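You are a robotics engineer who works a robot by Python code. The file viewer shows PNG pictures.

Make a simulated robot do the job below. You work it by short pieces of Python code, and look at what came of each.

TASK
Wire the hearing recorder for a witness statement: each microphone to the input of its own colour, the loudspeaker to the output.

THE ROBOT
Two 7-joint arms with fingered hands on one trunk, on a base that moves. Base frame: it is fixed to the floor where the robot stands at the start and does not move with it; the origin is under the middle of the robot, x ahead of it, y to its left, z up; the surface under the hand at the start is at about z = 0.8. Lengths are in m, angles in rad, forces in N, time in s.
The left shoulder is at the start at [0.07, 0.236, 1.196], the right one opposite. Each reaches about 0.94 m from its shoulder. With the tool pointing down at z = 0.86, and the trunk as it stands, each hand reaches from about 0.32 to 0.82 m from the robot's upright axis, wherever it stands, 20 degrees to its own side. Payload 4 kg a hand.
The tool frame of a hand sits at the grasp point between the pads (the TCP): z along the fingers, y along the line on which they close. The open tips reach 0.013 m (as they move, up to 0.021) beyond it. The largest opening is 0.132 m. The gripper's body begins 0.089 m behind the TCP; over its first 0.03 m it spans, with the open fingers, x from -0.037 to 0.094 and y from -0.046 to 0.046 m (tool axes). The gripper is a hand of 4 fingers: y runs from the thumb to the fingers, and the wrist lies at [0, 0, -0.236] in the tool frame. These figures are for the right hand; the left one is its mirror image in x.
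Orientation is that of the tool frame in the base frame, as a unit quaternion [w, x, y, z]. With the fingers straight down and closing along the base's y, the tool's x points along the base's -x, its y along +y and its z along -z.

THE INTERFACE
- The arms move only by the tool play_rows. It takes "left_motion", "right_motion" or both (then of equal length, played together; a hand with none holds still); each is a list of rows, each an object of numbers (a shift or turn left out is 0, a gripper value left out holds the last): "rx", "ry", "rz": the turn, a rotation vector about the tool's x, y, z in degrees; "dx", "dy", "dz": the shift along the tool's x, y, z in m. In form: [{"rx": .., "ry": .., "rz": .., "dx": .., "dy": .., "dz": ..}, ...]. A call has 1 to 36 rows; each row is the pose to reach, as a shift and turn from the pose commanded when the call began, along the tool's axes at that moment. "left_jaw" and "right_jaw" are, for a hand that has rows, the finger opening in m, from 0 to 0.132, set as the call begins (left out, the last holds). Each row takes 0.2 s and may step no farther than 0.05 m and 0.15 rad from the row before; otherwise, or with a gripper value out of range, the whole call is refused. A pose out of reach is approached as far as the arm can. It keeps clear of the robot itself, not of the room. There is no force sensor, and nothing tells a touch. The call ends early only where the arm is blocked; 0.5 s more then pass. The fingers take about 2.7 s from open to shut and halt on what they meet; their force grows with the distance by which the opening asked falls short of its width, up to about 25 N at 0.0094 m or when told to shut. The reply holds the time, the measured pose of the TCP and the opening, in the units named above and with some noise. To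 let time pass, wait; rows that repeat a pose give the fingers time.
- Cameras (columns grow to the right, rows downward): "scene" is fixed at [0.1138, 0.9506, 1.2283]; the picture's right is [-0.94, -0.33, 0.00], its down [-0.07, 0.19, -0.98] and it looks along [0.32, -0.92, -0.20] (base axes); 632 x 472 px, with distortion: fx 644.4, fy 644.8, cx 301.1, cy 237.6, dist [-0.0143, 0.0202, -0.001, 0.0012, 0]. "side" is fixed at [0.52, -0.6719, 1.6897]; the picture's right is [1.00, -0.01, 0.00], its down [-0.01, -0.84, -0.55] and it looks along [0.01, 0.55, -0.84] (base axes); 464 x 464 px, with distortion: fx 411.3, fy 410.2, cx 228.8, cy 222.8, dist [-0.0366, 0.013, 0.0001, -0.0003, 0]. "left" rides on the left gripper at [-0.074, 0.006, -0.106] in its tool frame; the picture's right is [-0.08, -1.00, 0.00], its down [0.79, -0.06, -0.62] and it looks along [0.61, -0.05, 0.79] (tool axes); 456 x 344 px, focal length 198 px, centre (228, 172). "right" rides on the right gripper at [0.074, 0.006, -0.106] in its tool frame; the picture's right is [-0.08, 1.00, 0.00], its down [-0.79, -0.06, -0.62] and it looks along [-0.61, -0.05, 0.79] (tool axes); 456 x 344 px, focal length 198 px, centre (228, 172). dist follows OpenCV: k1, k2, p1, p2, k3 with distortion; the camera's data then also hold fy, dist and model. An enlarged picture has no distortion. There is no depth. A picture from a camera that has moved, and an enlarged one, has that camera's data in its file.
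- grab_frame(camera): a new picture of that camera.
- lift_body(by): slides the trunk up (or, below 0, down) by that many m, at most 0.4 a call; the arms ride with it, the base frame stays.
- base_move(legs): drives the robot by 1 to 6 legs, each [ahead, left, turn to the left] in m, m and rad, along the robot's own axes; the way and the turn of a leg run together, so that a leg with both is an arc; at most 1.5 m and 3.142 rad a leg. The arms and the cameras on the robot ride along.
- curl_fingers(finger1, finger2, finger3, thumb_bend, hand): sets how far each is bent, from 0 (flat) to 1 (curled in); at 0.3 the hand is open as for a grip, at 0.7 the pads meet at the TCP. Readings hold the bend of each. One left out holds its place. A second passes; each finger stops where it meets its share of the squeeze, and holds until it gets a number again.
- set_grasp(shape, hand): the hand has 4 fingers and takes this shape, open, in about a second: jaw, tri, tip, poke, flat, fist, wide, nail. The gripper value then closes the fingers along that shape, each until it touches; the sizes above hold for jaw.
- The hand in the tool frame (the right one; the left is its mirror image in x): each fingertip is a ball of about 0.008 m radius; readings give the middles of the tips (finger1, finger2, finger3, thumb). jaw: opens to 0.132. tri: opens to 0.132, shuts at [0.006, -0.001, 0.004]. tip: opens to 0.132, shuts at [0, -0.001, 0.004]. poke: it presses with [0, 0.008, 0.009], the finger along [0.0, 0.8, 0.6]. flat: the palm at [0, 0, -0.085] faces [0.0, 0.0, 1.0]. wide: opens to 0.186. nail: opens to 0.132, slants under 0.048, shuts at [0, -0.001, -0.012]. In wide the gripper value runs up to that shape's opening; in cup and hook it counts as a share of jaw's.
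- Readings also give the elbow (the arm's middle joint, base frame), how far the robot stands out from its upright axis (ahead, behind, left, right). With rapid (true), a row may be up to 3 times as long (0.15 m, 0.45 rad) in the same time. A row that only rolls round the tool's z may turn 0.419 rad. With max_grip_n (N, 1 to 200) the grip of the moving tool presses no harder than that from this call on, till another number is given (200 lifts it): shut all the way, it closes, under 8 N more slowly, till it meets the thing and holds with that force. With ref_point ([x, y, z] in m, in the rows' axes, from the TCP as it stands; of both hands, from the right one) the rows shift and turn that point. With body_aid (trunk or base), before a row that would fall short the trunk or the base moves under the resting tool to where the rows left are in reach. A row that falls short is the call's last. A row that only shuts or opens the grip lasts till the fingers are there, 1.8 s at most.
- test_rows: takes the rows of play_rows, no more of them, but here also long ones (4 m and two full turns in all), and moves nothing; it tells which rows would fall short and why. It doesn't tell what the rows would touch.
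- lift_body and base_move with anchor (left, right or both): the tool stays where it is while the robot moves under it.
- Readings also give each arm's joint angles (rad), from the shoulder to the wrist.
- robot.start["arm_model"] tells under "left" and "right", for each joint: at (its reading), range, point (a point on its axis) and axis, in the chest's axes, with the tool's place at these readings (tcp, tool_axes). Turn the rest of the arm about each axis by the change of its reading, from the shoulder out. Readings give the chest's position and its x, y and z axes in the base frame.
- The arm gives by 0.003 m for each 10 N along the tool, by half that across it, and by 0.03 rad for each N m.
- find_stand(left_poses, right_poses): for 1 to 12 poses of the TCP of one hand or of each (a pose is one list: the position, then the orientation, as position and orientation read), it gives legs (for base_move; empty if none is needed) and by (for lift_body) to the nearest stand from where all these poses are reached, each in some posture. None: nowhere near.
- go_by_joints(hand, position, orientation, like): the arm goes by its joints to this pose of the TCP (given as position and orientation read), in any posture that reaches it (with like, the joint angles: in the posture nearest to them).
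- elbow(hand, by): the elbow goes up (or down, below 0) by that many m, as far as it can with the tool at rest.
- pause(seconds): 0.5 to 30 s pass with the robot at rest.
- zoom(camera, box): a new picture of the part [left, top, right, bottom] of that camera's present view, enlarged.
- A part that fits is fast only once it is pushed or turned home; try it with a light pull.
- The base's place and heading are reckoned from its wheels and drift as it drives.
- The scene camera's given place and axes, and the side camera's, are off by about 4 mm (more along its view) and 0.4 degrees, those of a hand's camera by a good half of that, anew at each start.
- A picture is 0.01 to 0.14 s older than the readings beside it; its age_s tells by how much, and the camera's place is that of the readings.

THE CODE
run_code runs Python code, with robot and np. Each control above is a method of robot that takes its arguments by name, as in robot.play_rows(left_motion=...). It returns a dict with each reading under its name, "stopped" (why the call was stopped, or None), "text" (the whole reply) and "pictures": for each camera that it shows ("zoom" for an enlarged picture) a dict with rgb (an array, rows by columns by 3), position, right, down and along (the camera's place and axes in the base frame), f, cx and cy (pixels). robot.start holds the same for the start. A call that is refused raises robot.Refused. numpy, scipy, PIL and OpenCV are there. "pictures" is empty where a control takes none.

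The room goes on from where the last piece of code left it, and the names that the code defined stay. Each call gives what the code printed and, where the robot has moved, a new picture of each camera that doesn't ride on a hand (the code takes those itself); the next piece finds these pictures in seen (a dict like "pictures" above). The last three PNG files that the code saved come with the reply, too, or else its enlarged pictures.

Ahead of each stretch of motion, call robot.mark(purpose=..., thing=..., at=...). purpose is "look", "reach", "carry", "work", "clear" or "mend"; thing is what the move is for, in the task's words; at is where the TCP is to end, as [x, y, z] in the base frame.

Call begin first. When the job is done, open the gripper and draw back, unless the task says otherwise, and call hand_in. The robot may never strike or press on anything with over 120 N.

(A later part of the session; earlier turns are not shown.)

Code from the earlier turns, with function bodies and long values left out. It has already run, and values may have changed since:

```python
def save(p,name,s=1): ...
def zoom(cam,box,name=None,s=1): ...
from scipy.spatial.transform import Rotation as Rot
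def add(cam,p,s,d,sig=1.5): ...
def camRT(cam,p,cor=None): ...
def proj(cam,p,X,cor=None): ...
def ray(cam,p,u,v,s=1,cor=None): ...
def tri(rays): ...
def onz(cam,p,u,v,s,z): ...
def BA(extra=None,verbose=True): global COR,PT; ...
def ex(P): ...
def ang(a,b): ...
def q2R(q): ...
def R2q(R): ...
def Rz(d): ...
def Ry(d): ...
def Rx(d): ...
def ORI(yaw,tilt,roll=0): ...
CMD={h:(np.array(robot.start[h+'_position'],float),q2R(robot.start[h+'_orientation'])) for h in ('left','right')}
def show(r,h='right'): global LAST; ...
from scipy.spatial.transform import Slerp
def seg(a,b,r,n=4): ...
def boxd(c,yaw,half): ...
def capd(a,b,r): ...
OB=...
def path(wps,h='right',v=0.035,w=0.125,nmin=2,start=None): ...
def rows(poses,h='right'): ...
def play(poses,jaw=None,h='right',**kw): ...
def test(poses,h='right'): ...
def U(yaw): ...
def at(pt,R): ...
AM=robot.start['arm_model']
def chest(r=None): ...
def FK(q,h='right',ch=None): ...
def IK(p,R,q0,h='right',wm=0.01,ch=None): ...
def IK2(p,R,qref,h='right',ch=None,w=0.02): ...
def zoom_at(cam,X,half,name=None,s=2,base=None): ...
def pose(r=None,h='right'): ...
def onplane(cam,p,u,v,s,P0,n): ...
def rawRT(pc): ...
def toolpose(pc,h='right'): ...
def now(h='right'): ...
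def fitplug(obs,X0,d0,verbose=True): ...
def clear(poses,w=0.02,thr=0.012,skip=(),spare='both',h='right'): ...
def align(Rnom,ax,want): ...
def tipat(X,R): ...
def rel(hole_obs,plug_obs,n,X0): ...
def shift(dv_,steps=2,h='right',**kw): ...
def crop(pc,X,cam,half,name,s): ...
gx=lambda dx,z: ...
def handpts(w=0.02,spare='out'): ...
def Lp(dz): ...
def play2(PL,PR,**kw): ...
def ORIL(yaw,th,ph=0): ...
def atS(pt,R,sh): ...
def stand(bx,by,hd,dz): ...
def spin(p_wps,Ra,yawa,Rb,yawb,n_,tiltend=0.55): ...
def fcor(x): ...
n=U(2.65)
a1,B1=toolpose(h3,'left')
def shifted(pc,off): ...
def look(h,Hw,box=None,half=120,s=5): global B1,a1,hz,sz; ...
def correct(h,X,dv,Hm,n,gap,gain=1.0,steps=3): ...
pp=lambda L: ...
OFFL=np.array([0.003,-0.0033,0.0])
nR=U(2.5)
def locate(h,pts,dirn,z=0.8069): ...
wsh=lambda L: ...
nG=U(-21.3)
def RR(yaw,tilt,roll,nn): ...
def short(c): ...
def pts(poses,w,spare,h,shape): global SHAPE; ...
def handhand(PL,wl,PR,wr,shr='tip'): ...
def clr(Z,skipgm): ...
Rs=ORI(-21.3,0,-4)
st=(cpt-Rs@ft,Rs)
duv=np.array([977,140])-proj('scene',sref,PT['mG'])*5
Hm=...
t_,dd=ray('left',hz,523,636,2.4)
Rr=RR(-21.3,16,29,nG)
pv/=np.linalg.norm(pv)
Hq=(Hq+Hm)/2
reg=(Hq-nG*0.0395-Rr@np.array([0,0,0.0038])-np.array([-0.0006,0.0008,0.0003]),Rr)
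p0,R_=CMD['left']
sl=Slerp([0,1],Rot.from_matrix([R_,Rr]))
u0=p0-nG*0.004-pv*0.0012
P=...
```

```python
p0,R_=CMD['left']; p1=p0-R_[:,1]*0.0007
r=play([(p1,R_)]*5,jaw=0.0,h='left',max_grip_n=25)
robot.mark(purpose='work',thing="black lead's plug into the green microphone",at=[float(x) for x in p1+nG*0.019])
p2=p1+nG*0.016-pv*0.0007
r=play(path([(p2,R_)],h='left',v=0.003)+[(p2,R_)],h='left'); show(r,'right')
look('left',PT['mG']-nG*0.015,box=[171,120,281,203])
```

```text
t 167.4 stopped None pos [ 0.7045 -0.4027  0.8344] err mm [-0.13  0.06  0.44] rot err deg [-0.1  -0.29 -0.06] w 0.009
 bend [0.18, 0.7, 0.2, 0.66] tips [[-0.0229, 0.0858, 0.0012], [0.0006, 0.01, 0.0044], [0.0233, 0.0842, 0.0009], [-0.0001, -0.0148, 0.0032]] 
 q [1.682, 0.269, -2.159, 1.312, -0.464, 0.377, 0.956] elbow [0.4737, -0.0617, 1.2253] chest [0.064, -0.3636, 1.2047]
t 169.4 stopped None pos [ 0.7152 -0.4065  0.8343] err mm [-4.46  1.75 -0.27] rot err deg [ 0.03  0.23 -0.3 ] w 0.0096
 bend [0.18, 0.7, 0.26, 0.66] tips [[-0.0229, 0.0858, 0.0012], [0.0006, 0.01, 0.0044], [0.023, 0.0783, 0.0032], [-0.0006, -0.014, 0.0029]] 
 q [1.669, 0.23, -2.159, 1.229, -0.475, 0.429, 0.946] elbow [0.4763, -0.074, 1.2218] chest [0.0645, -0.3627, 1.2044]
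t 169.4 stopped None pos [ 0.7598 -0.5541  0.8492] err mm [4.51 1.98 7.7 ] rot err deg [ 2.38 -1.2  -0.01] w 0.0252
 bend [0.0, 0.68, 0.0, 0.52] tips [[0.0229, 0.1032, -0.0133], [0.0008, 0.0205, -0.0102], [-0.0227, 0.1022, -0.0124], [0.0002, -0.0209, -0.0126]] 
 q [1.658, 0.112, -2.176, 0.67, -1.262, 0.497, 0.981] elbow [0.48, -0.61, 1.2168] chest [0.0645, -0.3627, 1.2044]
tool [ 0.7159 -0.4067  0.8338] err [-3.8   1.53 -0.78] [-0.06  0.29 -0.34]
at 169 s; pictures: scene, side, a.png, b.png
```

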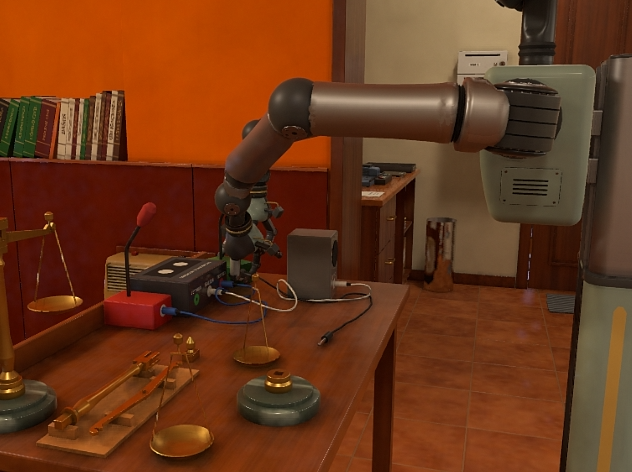

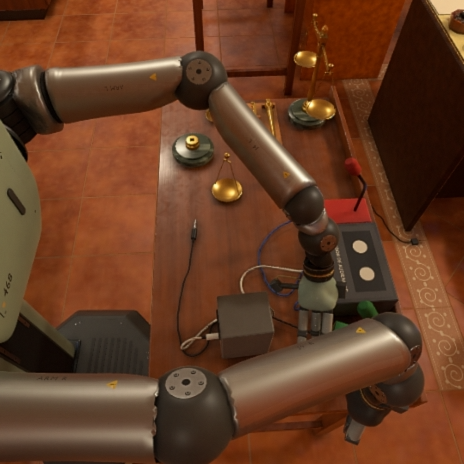

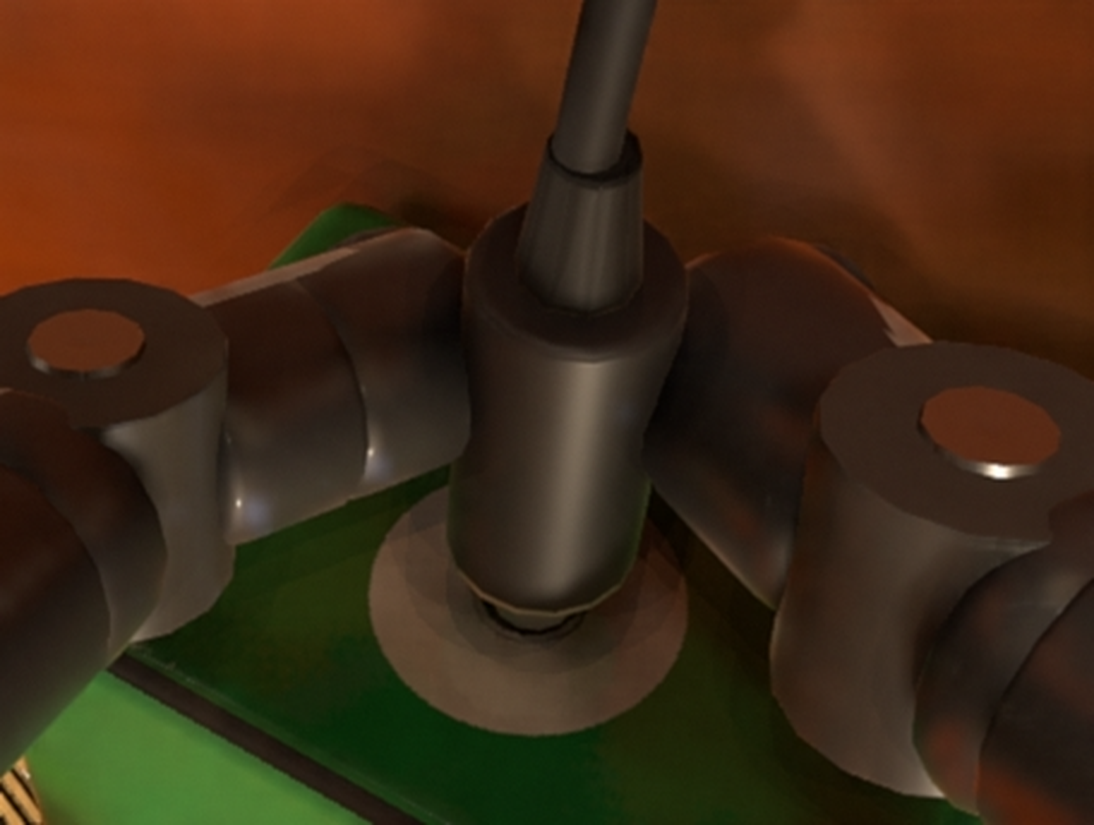

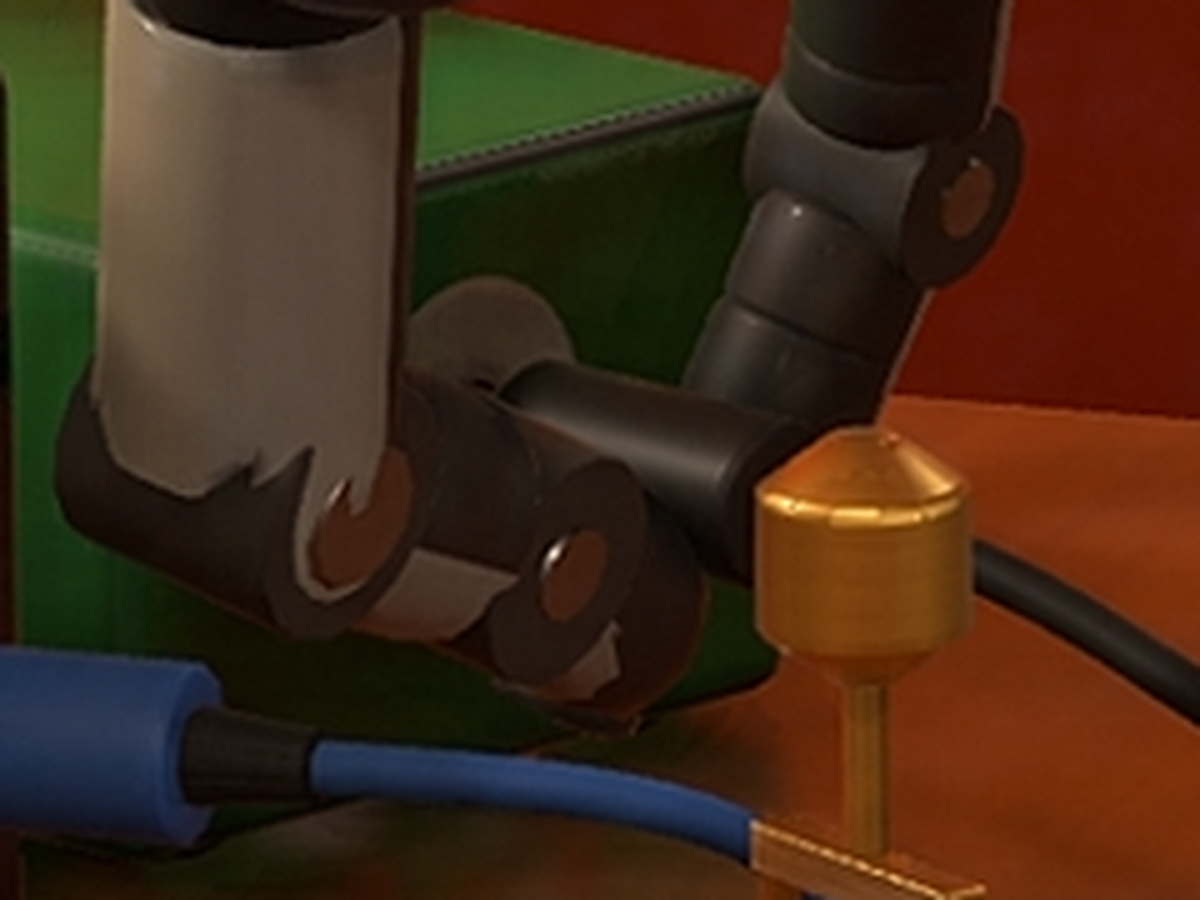

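```python
p0,R_=CMD['left']; p2=p0+nG*0.0095+R_[:,1]*0.0007
r=play(path([(p2,R_)],h='left',v=0.003)+[(p2,R_)],h='left'); show(r,'right')
look('left',PT['mG']-nG*0.015,box=[171,120,281,203])
```

```text
t 170.8 stopped None pos [ 0.7219 -0.4098  0.8344] err mm [-6.39  2.47 -0.51] rot err deg [ 0.15  0.32 -0.32] w 0.0096
 bend [0.18, 0.69, 0.27, 0.66] tips [[-0.0229, 0.0858, 0.0012], [0.0006, 0.01, 0.0044], [0.0233, 0.0763, 0.0045], [-0.0006, -0.014, 0.0029]] 
 q [1.66, 0.206, -2.159, 1.18, -0.48, 0.456, 0.939] elbow [0.4748, -0.0846, 1.2187] chest [0.0643, -0.3623, 1.2044]
t 170.8 stopped None pos [ 0.7591 -0.5545  0.8494] err mm [3.81 1.58 7.9 ] rot err deg [ 2.35 -1.32 -0.12] w 0.0252
 bend [0.01, 0.68, 0.01, 0.52] tips [[0.0227, 0.1012, -0.0118], [0.0008, 0.0205, -0.0102], [-0.0228, 0.1033, -0.0117], [0.0002, -0.0209, -0.0126]] 
 q [1.66, 0.112, -2.173, 0.672, -1.262, 0.496, 0.983] elbow [0.48, -0.61, 1.2168] chest [0.0643, -0.3623, 1.2044]
tool [ 0.7218 -0.4112  0.8347] err [-6.5   1.11 -0.17] [-0.01  0.35 -0.41]
at 171 s; pictures: scene, side, a.png, b.png
```

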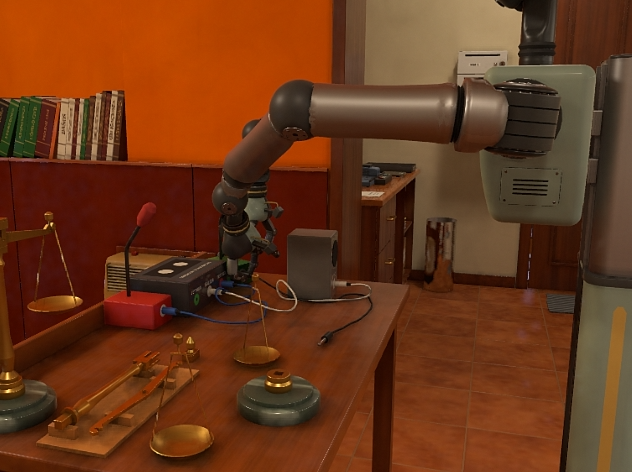

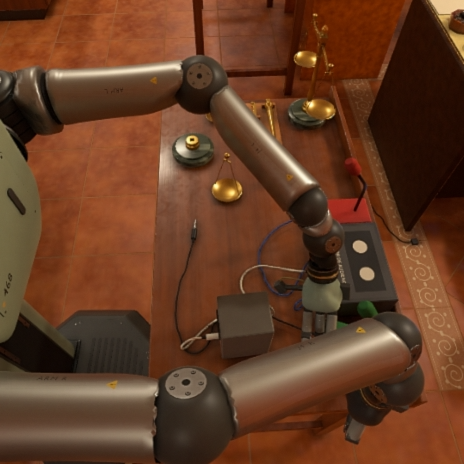

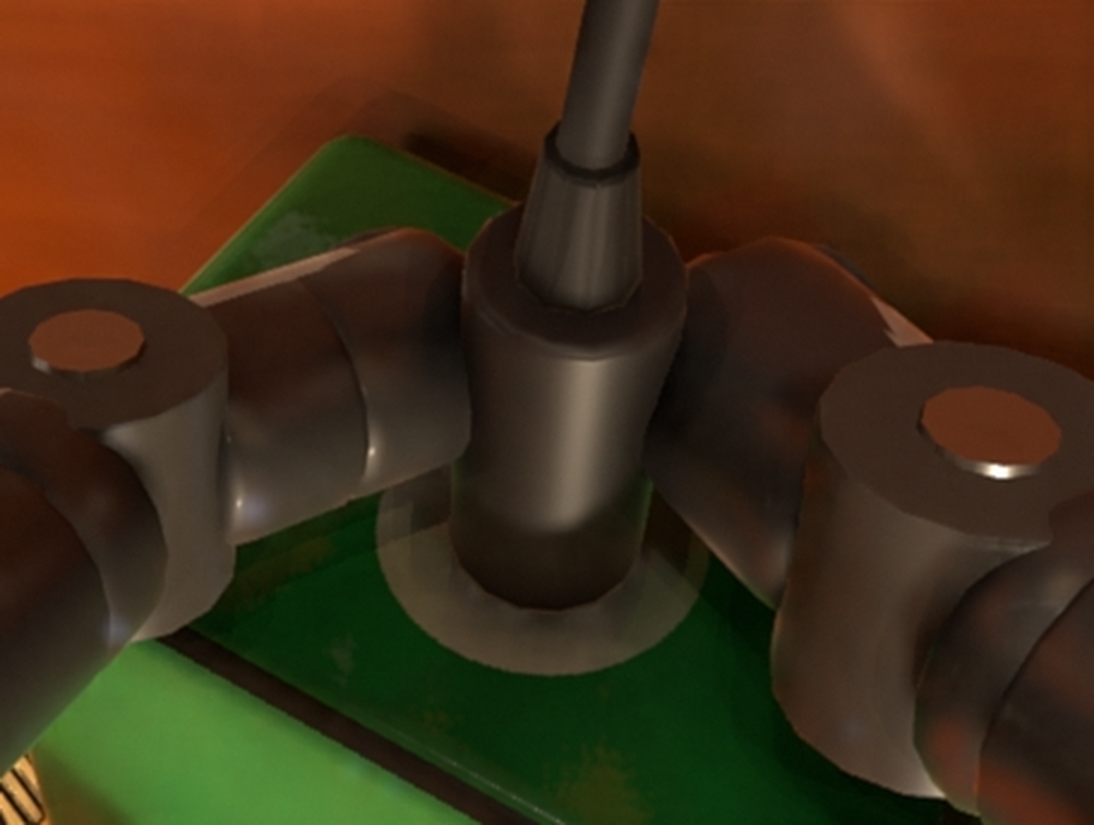

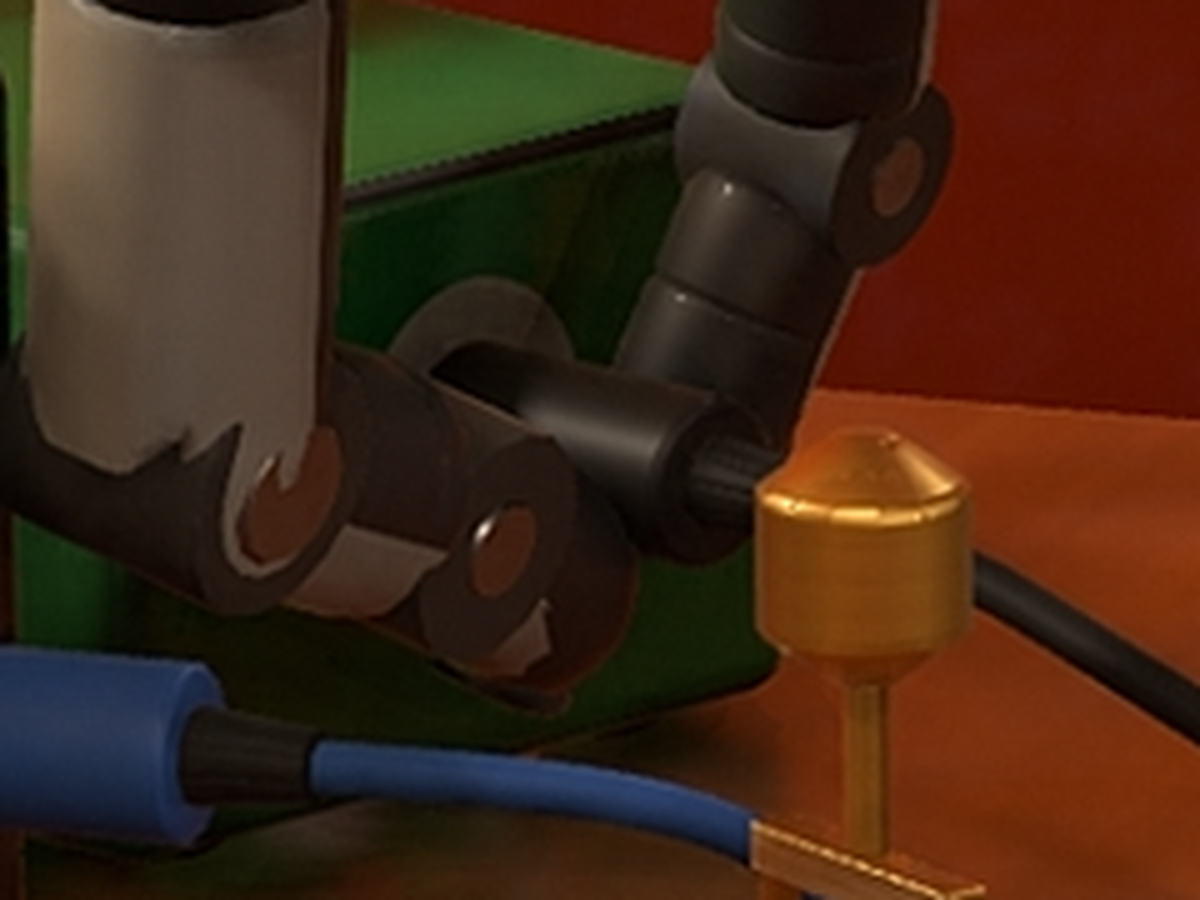

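```python
p0,R_=CMD['left']; p2=p0-nG*0.0088
r=play(path([(p2,R_)],h='left',v=0.005)+[(p2,R_)],h='left')
look('left',PT['mG']-nG*0.015,box=[171,120,281,203])
sw=zoom('scene',[200,220,400,370],'c.png',1.8)
```

```text
t 171.8 stopped None pos [ 0.7224 -0.4093  0.8336] err mm [ 2.31 -0.22 -1.31] rot err deg [-0.12 -0.23  0.16] w 0.0096
 bend [0.18, 0.69, 0.27, 0.66] tips [[-0.0229, 0.0858, 0.0012], [0.0015, 0.0097, 0.0055], [0.0233, 0.0763, 0.0045], [-0.0006, -0.014, 0.0029]] 
 q [1.663, 0.225, -2.152, 1.215, -0.475, 0.426, 0.941] elbow [0.475, -0.076, 1.2181] chest [0.0665, -0.3644, 1.2048]
tool [ 0.7221 -0.4095  0.8342] err [ 2.04 -0.45 -0.75] [-0.09 -0.23 -0.17]
at 172 s; pictures: scene, side, a.png, b.png, c.png
```

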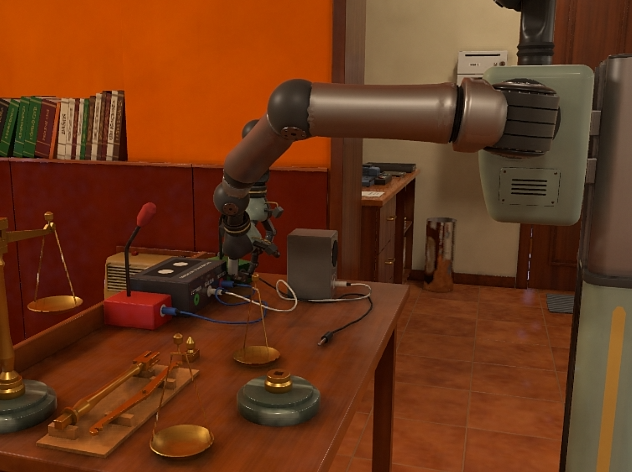

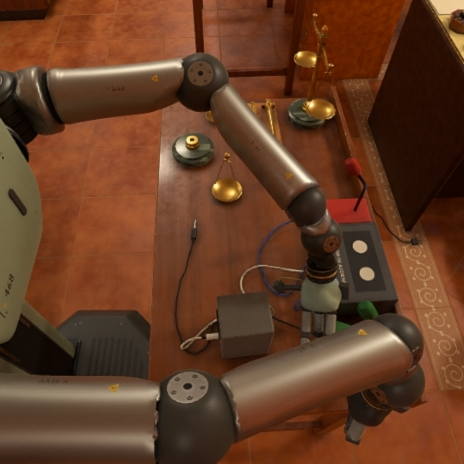

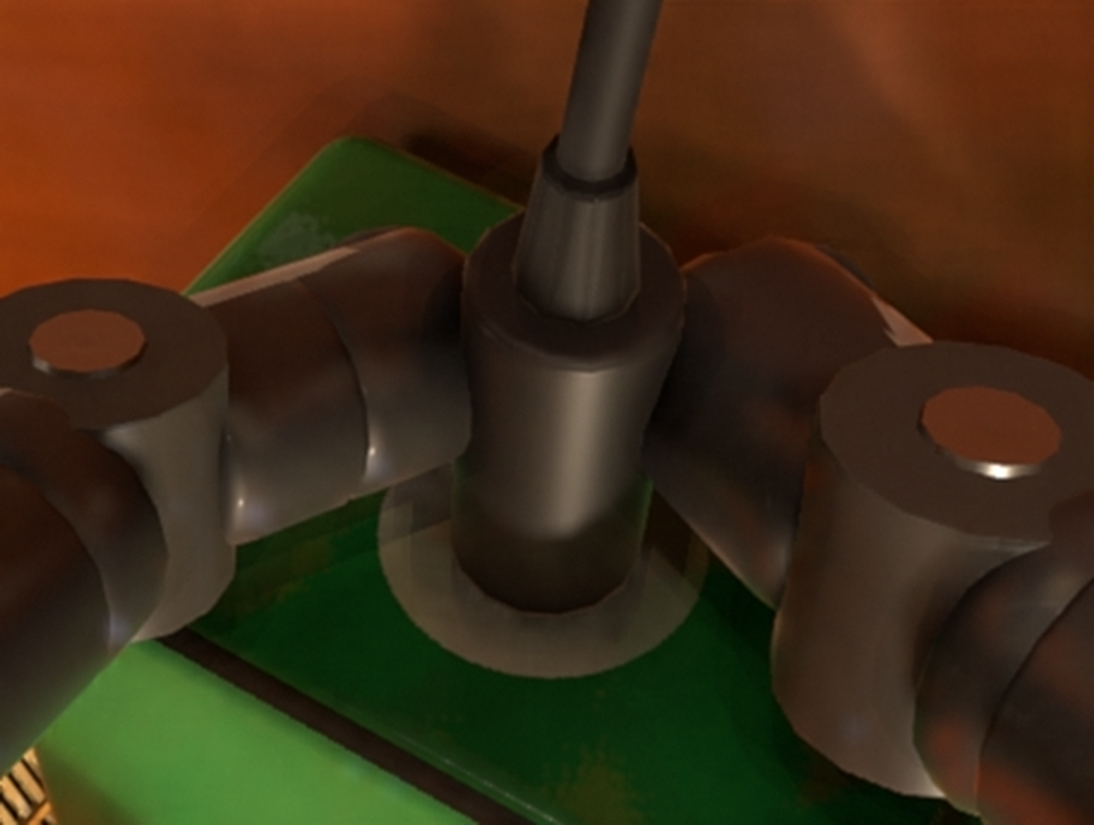

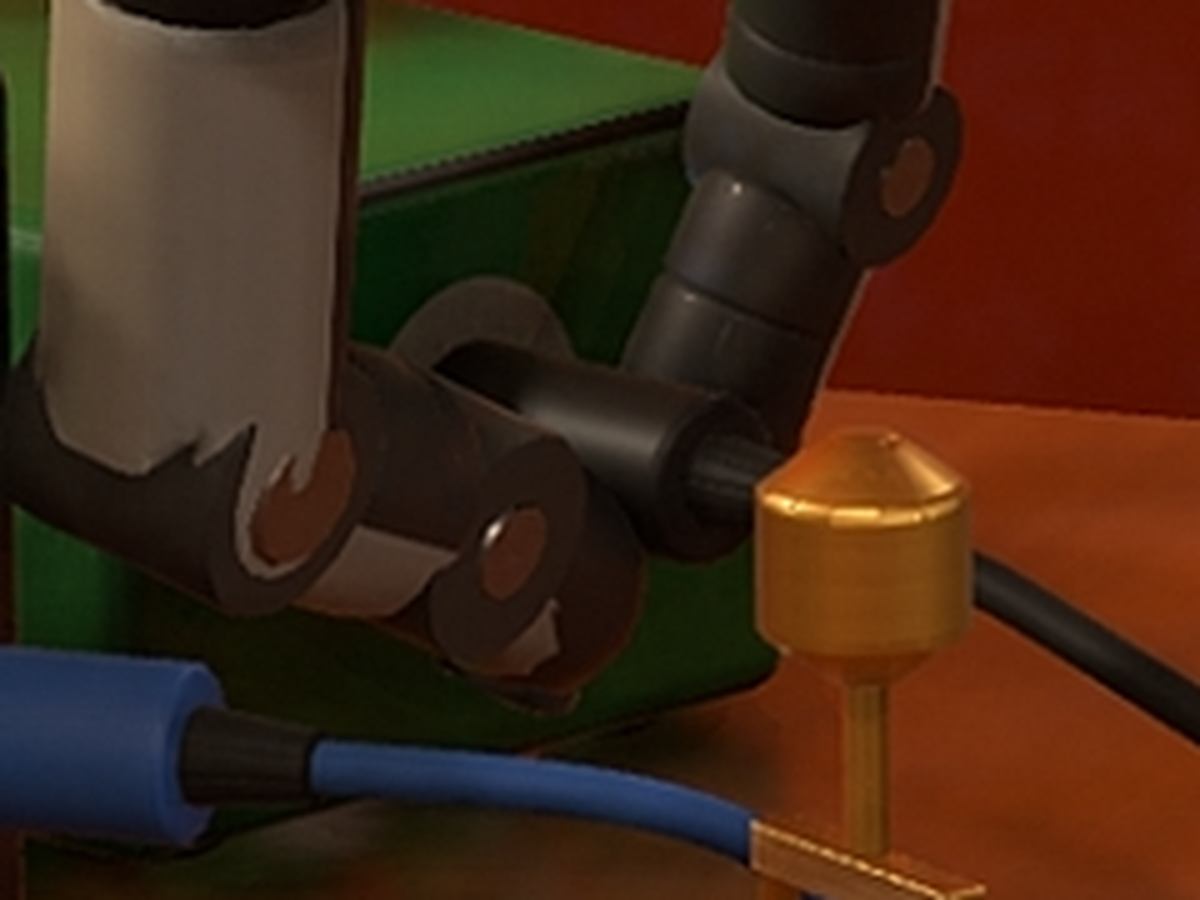

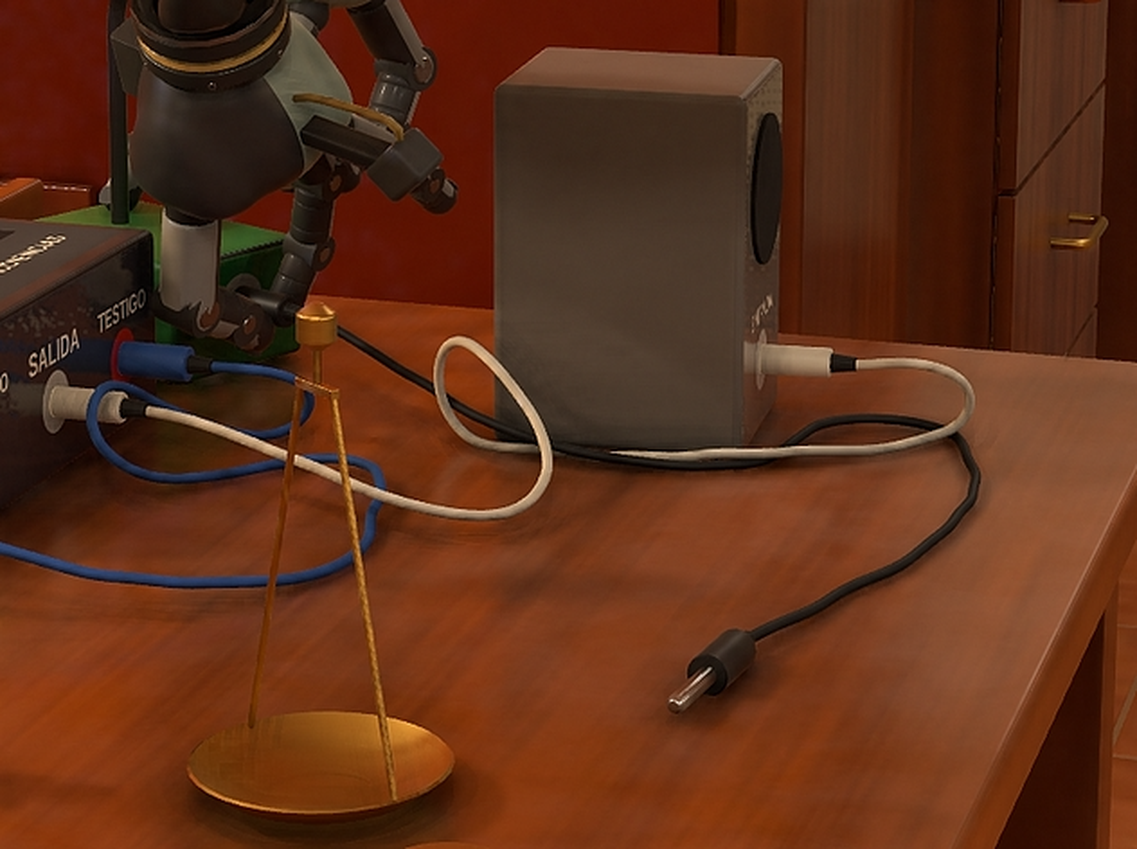

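```python
print(AM['left']['range'])
dK2=PT['kNt']-PT['kNb']; dK2[2]=0; dK2/=np.linalg.norm(dK2); yK2=np.degrees(np.arctan2(dK2[1],dK2[0])); print(yK2)
gK2=PT['kNt']-dK2*(0.030+0.0205)+OFFL
OB['bplug2']=capd(PT['mR']-nR*0.002,PT['mR']-nR*0.036,0.007); OB['kplug']=capd(PT['mG']-nG*0.002,PT['mG']-nG*0.036,0.007)
SHAPE='tip'
for tilt in (8,12,16):
  for roll in (42,46,50):
    Rr=RR(2.65,tilt,roll,n)
    f=lambda L,dz_,w,sp: short(clear([(PT['rG']-n*L-Rr@np.array([0,0,dz_]),Rr)],w=w,thr=0.010,h='left',spare=sp))
    print(tilt,roll,'pre',f(0.057,0.010,0.006,'in'),'regrip',f(0.034,0.0048,0.02,'both'),'home',f(0.021,0.0035,0.008,'in'),'release',f(0.021,0.0035,0.023,'both'))
p0,R_=CMD['left']; pa=p0+nG*0.002
pv=R_[:,2]-nG*(R_[:,2]@nG); pv/=np.linalg.norm(pv)
for yaw,tilt in ((yK2,12),(yK2,16),(yK2-5,12)):
    Rg2=ORIL(yaw,tilt,-1.5); pg2=atS(gK2+[0,0,0.004],Rg2,'tip'); hov2=(pg2[0]+[0,0,0.016],Rg2)
    W=[(pa-pv*0.022-nG*0.006+[0,0,0.008],R_),(np.array([0.69,-0.345,0.92]),ORIL(-8,15,27)),(np.array([0.59,-0.22,0.925]),ORIL(38,13,12)),(hov2[0]+[0.025,-0.012,0.05],ORIL(76,tilt,0)),hov2]
    P=path(W,h='left',v=0.04,w=0.125,start=(pa,R_))
    print(yaw,tilt,len(P),short(clear(wsh(P),w=0.024,thr=0.015,h='left')))
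    print(robot.test_rows(left_motion=rows(P+[pg2],'left'))['text'][:500])
```

```text
[[-1.15192, 2.96706], [-0.40143, 2.56563], [-2.56563, 2.56563], [0.03491, 2.51327], [-1.46608, 1.46608], [-2.00713, 2.00713], [-3.00197, 3.00197]]
86.45756754049073
8 42 pre {} regrip {'th-table': 9.9, 'f3-rec': 8.2} home {'f3-rec': 3.2} release {'th-table': 8.0, 'th-bplug2': 9.8, 'f3-rec': 3.2}
8 46 pre {} regrip {'th-table': 8.9} home {'f3-rec': 7.1} release {'th-table': 6.9, 'f3-rec': 7.1}
8 50 pre {} regrip {'th-table': 7.9} home {} release {'th-table': 5.9, 'th-bplug2': 9.0}
12 42 pre {} regrip {'th-table': 9.9, 'f3-rec': 9.4} home {'f3-rec': 4.4} release {'th-table': 8.0, 'f3-rec': 4.4}
12 46 pre {} regrip {'th-table': 8.9} home {'f3-rec': 8.2} release {'th-table': 6.9, 'f3-rec': 8.2}
12 50 pre {} regrip {'th-table': 7.9} home {} release {'th-table': 5.9}
16 42 pre {} regrip {'th-table': 9.9} home {'f3-rec': 5.6} release {'th-table': 8.0, 'f3-rec': 5.6}
16 46 pre {} regrip {'th-table': 8.9} home {'f3-rec': 9.3} release {'th-table': 6.9, 'f3-rec': 9.3}
16 50 pre {} regrip {'th-table': 7.9} home {} release {'th-table': 5.9}
86.45756754049073 12 18 {'f2-gm': 13.6, 'f2-kplug': 13.9, 'th-rec': 3.5, 'th-gm': 12.3, 'th-kplug': 9.1, 'f1-table': 13.3}
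left hand would fall short: row 18, 19 (row 18: joint 5, 7 at its end (1 is at the shoulder); short by 0.022 m and 0.07 rad; the last pose is in reach with the trunk moved by 0.05 m; with body_aid the robot looks for a place from which the rows are in reach)
left fingertips at the last pose, as now bent (base frame): [[0.529, -0.174, 0.807], [0.455, -0.146, 0.81], [0.524, -0.128, 0.814], [0.431, -0.145, 0.813]]
86.45756754049073 16 18 {'f2-gm': 13.7, 'f2-kplug': 13.9, 'th-rec': 3.5, 'th-gm': 12.3, 'th-kplug': 9.1, 'f1-table': 11.7}
left hand would fall short: row 17, 18, 19 (row 17: joint 5, 7 at its end (1 is at the shoulder); short by 0.024 m and 0.087 rad; the last pose is in reach with the trunk moved by 0.1 m; with body_aid the robot looks for a place from which the rows are in reach)
left fingertips at the last pose, as now bent (base frame): [[0.53, -0.174, 0.806], [0.455, -0.146, 0.81], [0.524, -0.129, 0.816], [0.431, -0.145, 0.813]]
81.45756754049073 12 18 {'f2-gm': 13.6, 'f2-kplug': 13.9, 'th-rec': 3.5, 'th-gm': 12.3, 'th-kplug': 9.0, 'f1-table': 13.3}
every row is in reach
left fingertips at the last pose, as now bent (base frame): [[0.527, -0.182, 0.808], [0.455, -0.147, 0.81], [0.525, -0.135, 0.814], [0.431, -0.144, 0.813]]
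at 172 s; pictures: scene, side
```

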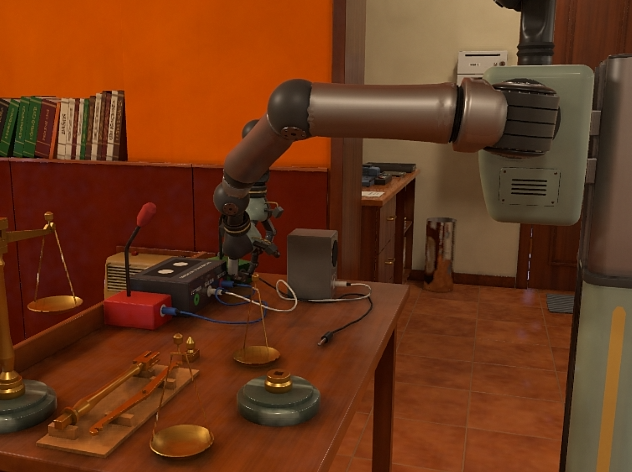

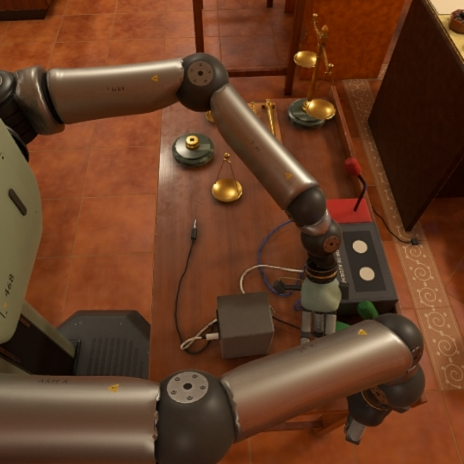

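```python
for yaw,tilt in ((86.4,6),(85,8),(84,10),(83,10),(82,10)):
    Rg2=ORIL(yaw,tilt,-1.5); pg2=atS(gK2+[0,0,0.004],Rg2,'tip'); hov2=(pg2[0]+[0,0,0.016],Rg2)
    W=[(pa-pv*0.022-nG*0.008+[0,0,0.008],R_),(np.array([0.69,-0.345,0.92]),ORIL(-8,15,27)),(np.array([0.59,-0.22,0.925]),ORIL(38,13,12)),(hov2[0]+[0.03,-0.012,0.045],ORIL(72,tilt,0)),hov2]
    P=path(W,h='left',v=0.04,w=0.125,start=(pa,R_))
    ex=[(pg2[0]+[-0.004,0.003,-0.003],Rg2),(pg2[0]+[-0.002,0,0.012],Rg2),(pg2[0]+[0.004,-0.004,0.036],ORIL(yaw-3,tilt,-1.5))]
    print(yaw,tilt,robot.test_rows(left_motion=rows(P+ex,'left'))['text'][:150].split('\n')[0])
```

```text
86.4 6 every row is in reach
85 8 every row is in reach
84 10 every row is in reach
83 10 every row is in reach
82 10 every row is in reach
at 172 s; pictures: scene, side
```

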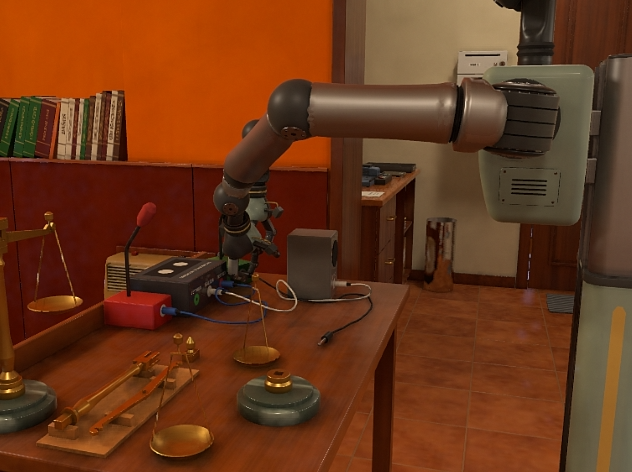

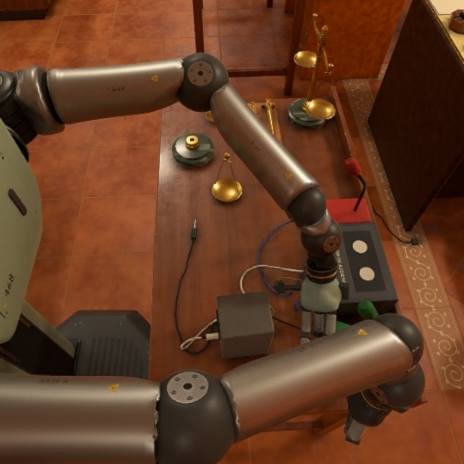

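```python
Rg2=ORIL(84,9,-1.5); pg2=atS(gK2+[0,0,0.004],Rg2,'tip'); hov2=(pg2[0]+[0,0,0.016],Rg2)
W=[(pa-pv*0.022-nG*0.008+[0,0,0.008],R_),(np.array([0.69,-0.345,0.92]),ORIL(-8,15,27)),(np.array([0.59,-0.22,0.925]),ORIL(38,12,12)),(hov2[0]+[0.03,-0.012,0.045],ORIL(72,9,0)),hov2]
P=path(W,h='left',v=0.04,w=0.125,start=(pa,R_)); P0=[(pa,R_)]*3
PLall=P0+P
pr0=CMD['right']
PRm=path([(st[0]+[0,0,0.02],Rs),(st[0]+[-0.04,-0.05,0.06],ORI(-17,2,0)),(np.array([0.52,-0.76,0.99]),ORI(0,10,10))],h='right',v=0.03,w=0.1,nmin=len(P))
PRall=[pr0,pr0,(pr0[0]+[0,0,0.003],Rs)]+[(p+np.array([0,0,0.003]),R) for p,R in PRm]
print(len(PLall),len(PRall),short(clear(wsh(PLall),w=0.024,thr=0.015,h='left')))
k=8
print(PRall[k-1][0],PLall[k-1][0])
tx=robot.test_rows(left_motion=rows(PLall,'left'),right_motion=rows(PRall,'right'))['text']; print(tx[:100]); assert tx.startswith('every') and len(PLall)==len(PRall)
robot.mark(purpose='clear',thing="black lead's plug in the green microphone",at=[float(x) for x in PLall[k-1][0]])
r=play2(PLall[:k],PRall[:k],left_jaw=0.024)
robot.mark(purpose='reach',thing='other plug of the black lead',at=[float(x) for x in pg2[0]])
r=play2(PLall[k:],PRall[k:],right_jaw=0.12)
look('left',gK2-OFFL,box=[171,110,281,193],half=200,s=3)
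dz=zoom_at('side',np.array([0.62,-0.35,0.82]),100,'c.png',2.2)
```

```text
21 21 {'f2-gm': 9.7, 'f2-kplug': 5.1, 'th-table': 11.7, 'th-rec': 3.0, 'th-gm': 8.8, 'th-bplug': 10.1, 'th-kplug': 4.0, 'f1-table': 14.6, 'cam-spk': 13.2}
[ 0.7238 -0.5965  0.9147] [ 0.6697 -0.3138  0.9222]
every row is in reach
left fingertips at the last pose, as now bent (base frame): [[0.528, -0.178, 0
t 174.0 stopped None pos [ 0.6701 -0.312   0.9219] err mm [ 0.36  1.85 -0.27] rot err deg [ 0.1  -0.16 -0.23] w 0.0256
 bend [0.02, 0.63, 0.05, 0.62] tips [[-0.0234, 0.1021, -0.012], [-0.0002, 0.0205, 0.005], [0.0231, 0.0981, -0.0075], [0.001, -0.0208, 0.0027]] 
 q [1.941, 0.543, -2.11, 1.775, -0.691, 0.113, 1.365] elbow [0.4288, 0.0291, 1.2984] chest [0.066, -0.3636, 1.2016]
t 174.0 stopped None pos [ 0.7227 -0.5979  0.9128] err mm [-1.12 -1.41 -1.91] rot err deg [-0.09 -0.25 -0.21] w 0.0252
 bend [0.01, 0.68, 0.02, 0.52] tips [[0.0231, 0.1028, -0.0118], [0.0008, 0.0205, -0.0102], [-0.0232, 0.1013, -0.0098], [0.0002, -0.0209, -0.0126]] 
 q [1.876, 0.393, -2.131, 1.168, -1.267, 0.391, 1.079] elbow [0.4519, -0.7081, 1.288] chest [0.066, -0.3636, 1.2016]
t 177.8 stopped None pos [ 0.4456 -0.1478  0.8307] err mm [-0.69 -0.31 -0.13] rot err deg [ 0.01 -0.05 -0.07] w 0.0255
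 bend [0.02, 0.63, 0.01, 0.62] tips [[-0.0234, 0.1021, -0.012], [-0.0002, 0.0205, 0.005], [0.0242, 0.1026, -0.0125], [0.001, -0.0208, 0.0027]] 
 q [1.829, 0.637, -2.124, 2.251, -1.292, -0.075, 3.014] elbow [0.4207, 0.057, 1.2638] chest [0.0649, -0.3634, 1.2039]
t 177.8 stopped None pos [ 0.52   -0.7608  0.9911] err mm [ 0.  -0.8 -1.9] rot err deg [ 0.04 -0.01 -0.16] w 0.1193
 bend [0.01, 0.34, 0.02, 0.34] tips [[0.0231, 0.1028, -0.0118], [0.0006, 0.0679, 0.0052], [-0.0229, 0.1001, -0.011], [0.0009, -0.0691, 0.004]] 
 q [2.302, 1.386, -2.08, 2.033, -1.456, 0.237, 0.674] elbow [0.2087, -0.9359, 1.2541] chest [0.0649, -0.3634, 1.2039]
tool [ 0.4464 -0.1457  0.8308] err [0.09 1.81 0.01] [-0.03  0.04 -0.16]
at 178 s; pictures: scene, side, a.png, b.png, c.png
```

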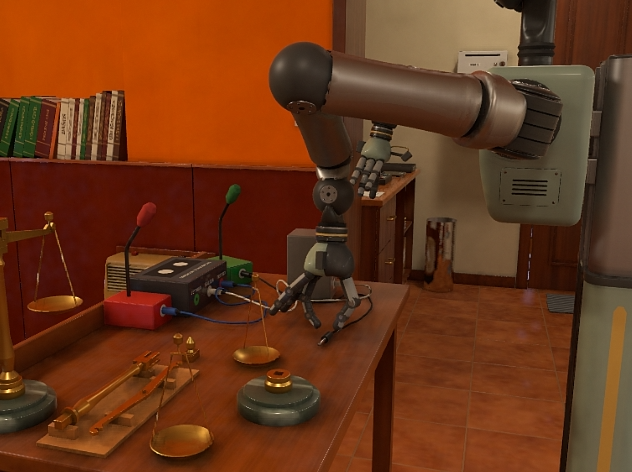

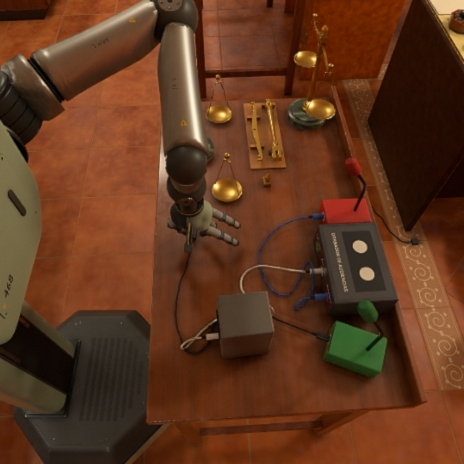

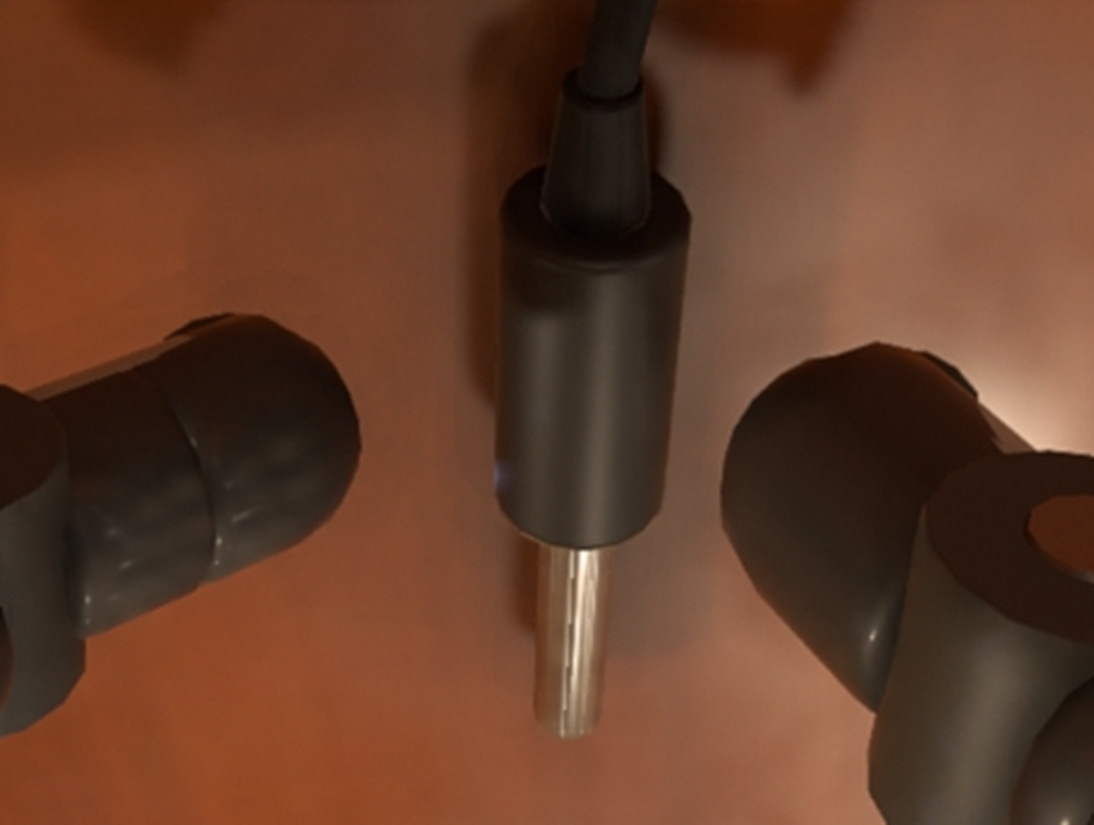

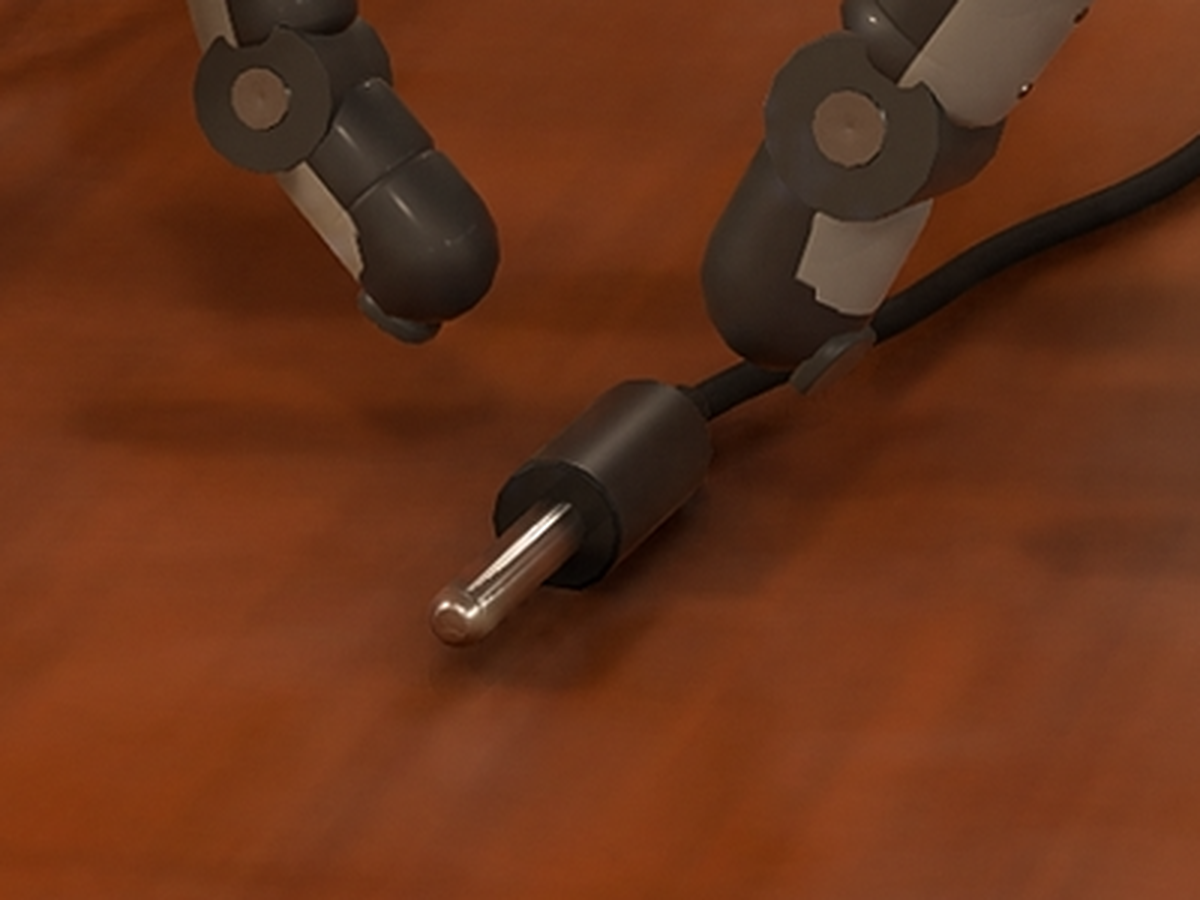

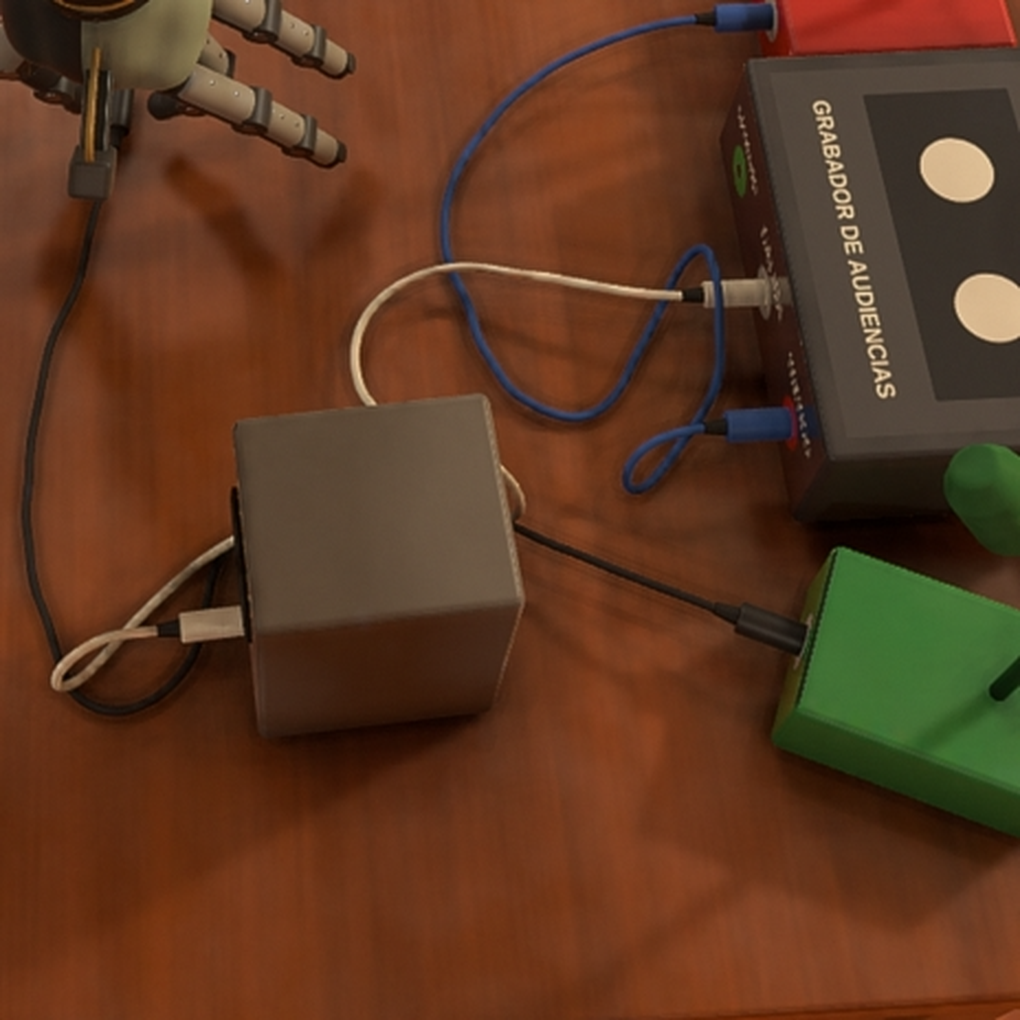

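```python
o,sdK=locate('left',dict(rear=(596,218),front=(579,492),tip=(567,718)),dK2)
dxy=sdK*((o['rear'][1]*2+o['front'][1])/3-0.0008)+dK2*(o['front'][0]-0.0195)
tg=CMD['left'][0]+dxy; tg[2]=0.8118; print(dxy,tg)
P=path([(np.r_[tg[:2],0.821],Rg2),(tg,Rg2)],h='left',v=0.007); print(len(P))
r=play(P,h='left')
look('left',gK2-OFFL,box=[171,110,281,193],half=200,s=3)
```

```text
rear [ 0.4431 -0.151   0.8069] along -6.1 right -2.4
   front [ 0.445  -0.1243  0.8069] along 20.6 right -2.1
   tip [ 0.4468 -0.0959  0.8069] along 49.0 right -2.0
[-0.003   0.0013  0.    ] [ 0.4432 -0.1462  0.8118]
4
t 178.8 stopped None pos [ 0.4428 -0.1453  0.8142] err mm [-0.44  0.89  2.4 ] rot err deg [ 0.08 -0.31  0.08] w 0.0264
 bend [0.02, 0.63, 0.01, 0.62] tips [[-0.0234, 0.1021, -0.012], [-0.0002, 0.0194, 0.0045], [0.0242, 0.1026, -0.0125], [0.001, -0.0208, 0.0027]] 
 q [1.789, 0.635, -2.14, 2.236, -1.276, -0.124, 3.007] elbow [0.4218, 0.0556, 1.2506] chest [0.0647, -0.3638, 1.2041]
tool [ 0.4448 -0.1451  0.8138] err [1.55 1.12 1.97] [ 0.04 -0.35 -0.09]
at 179 s; pictures: scene, side, a.png, b.png
```

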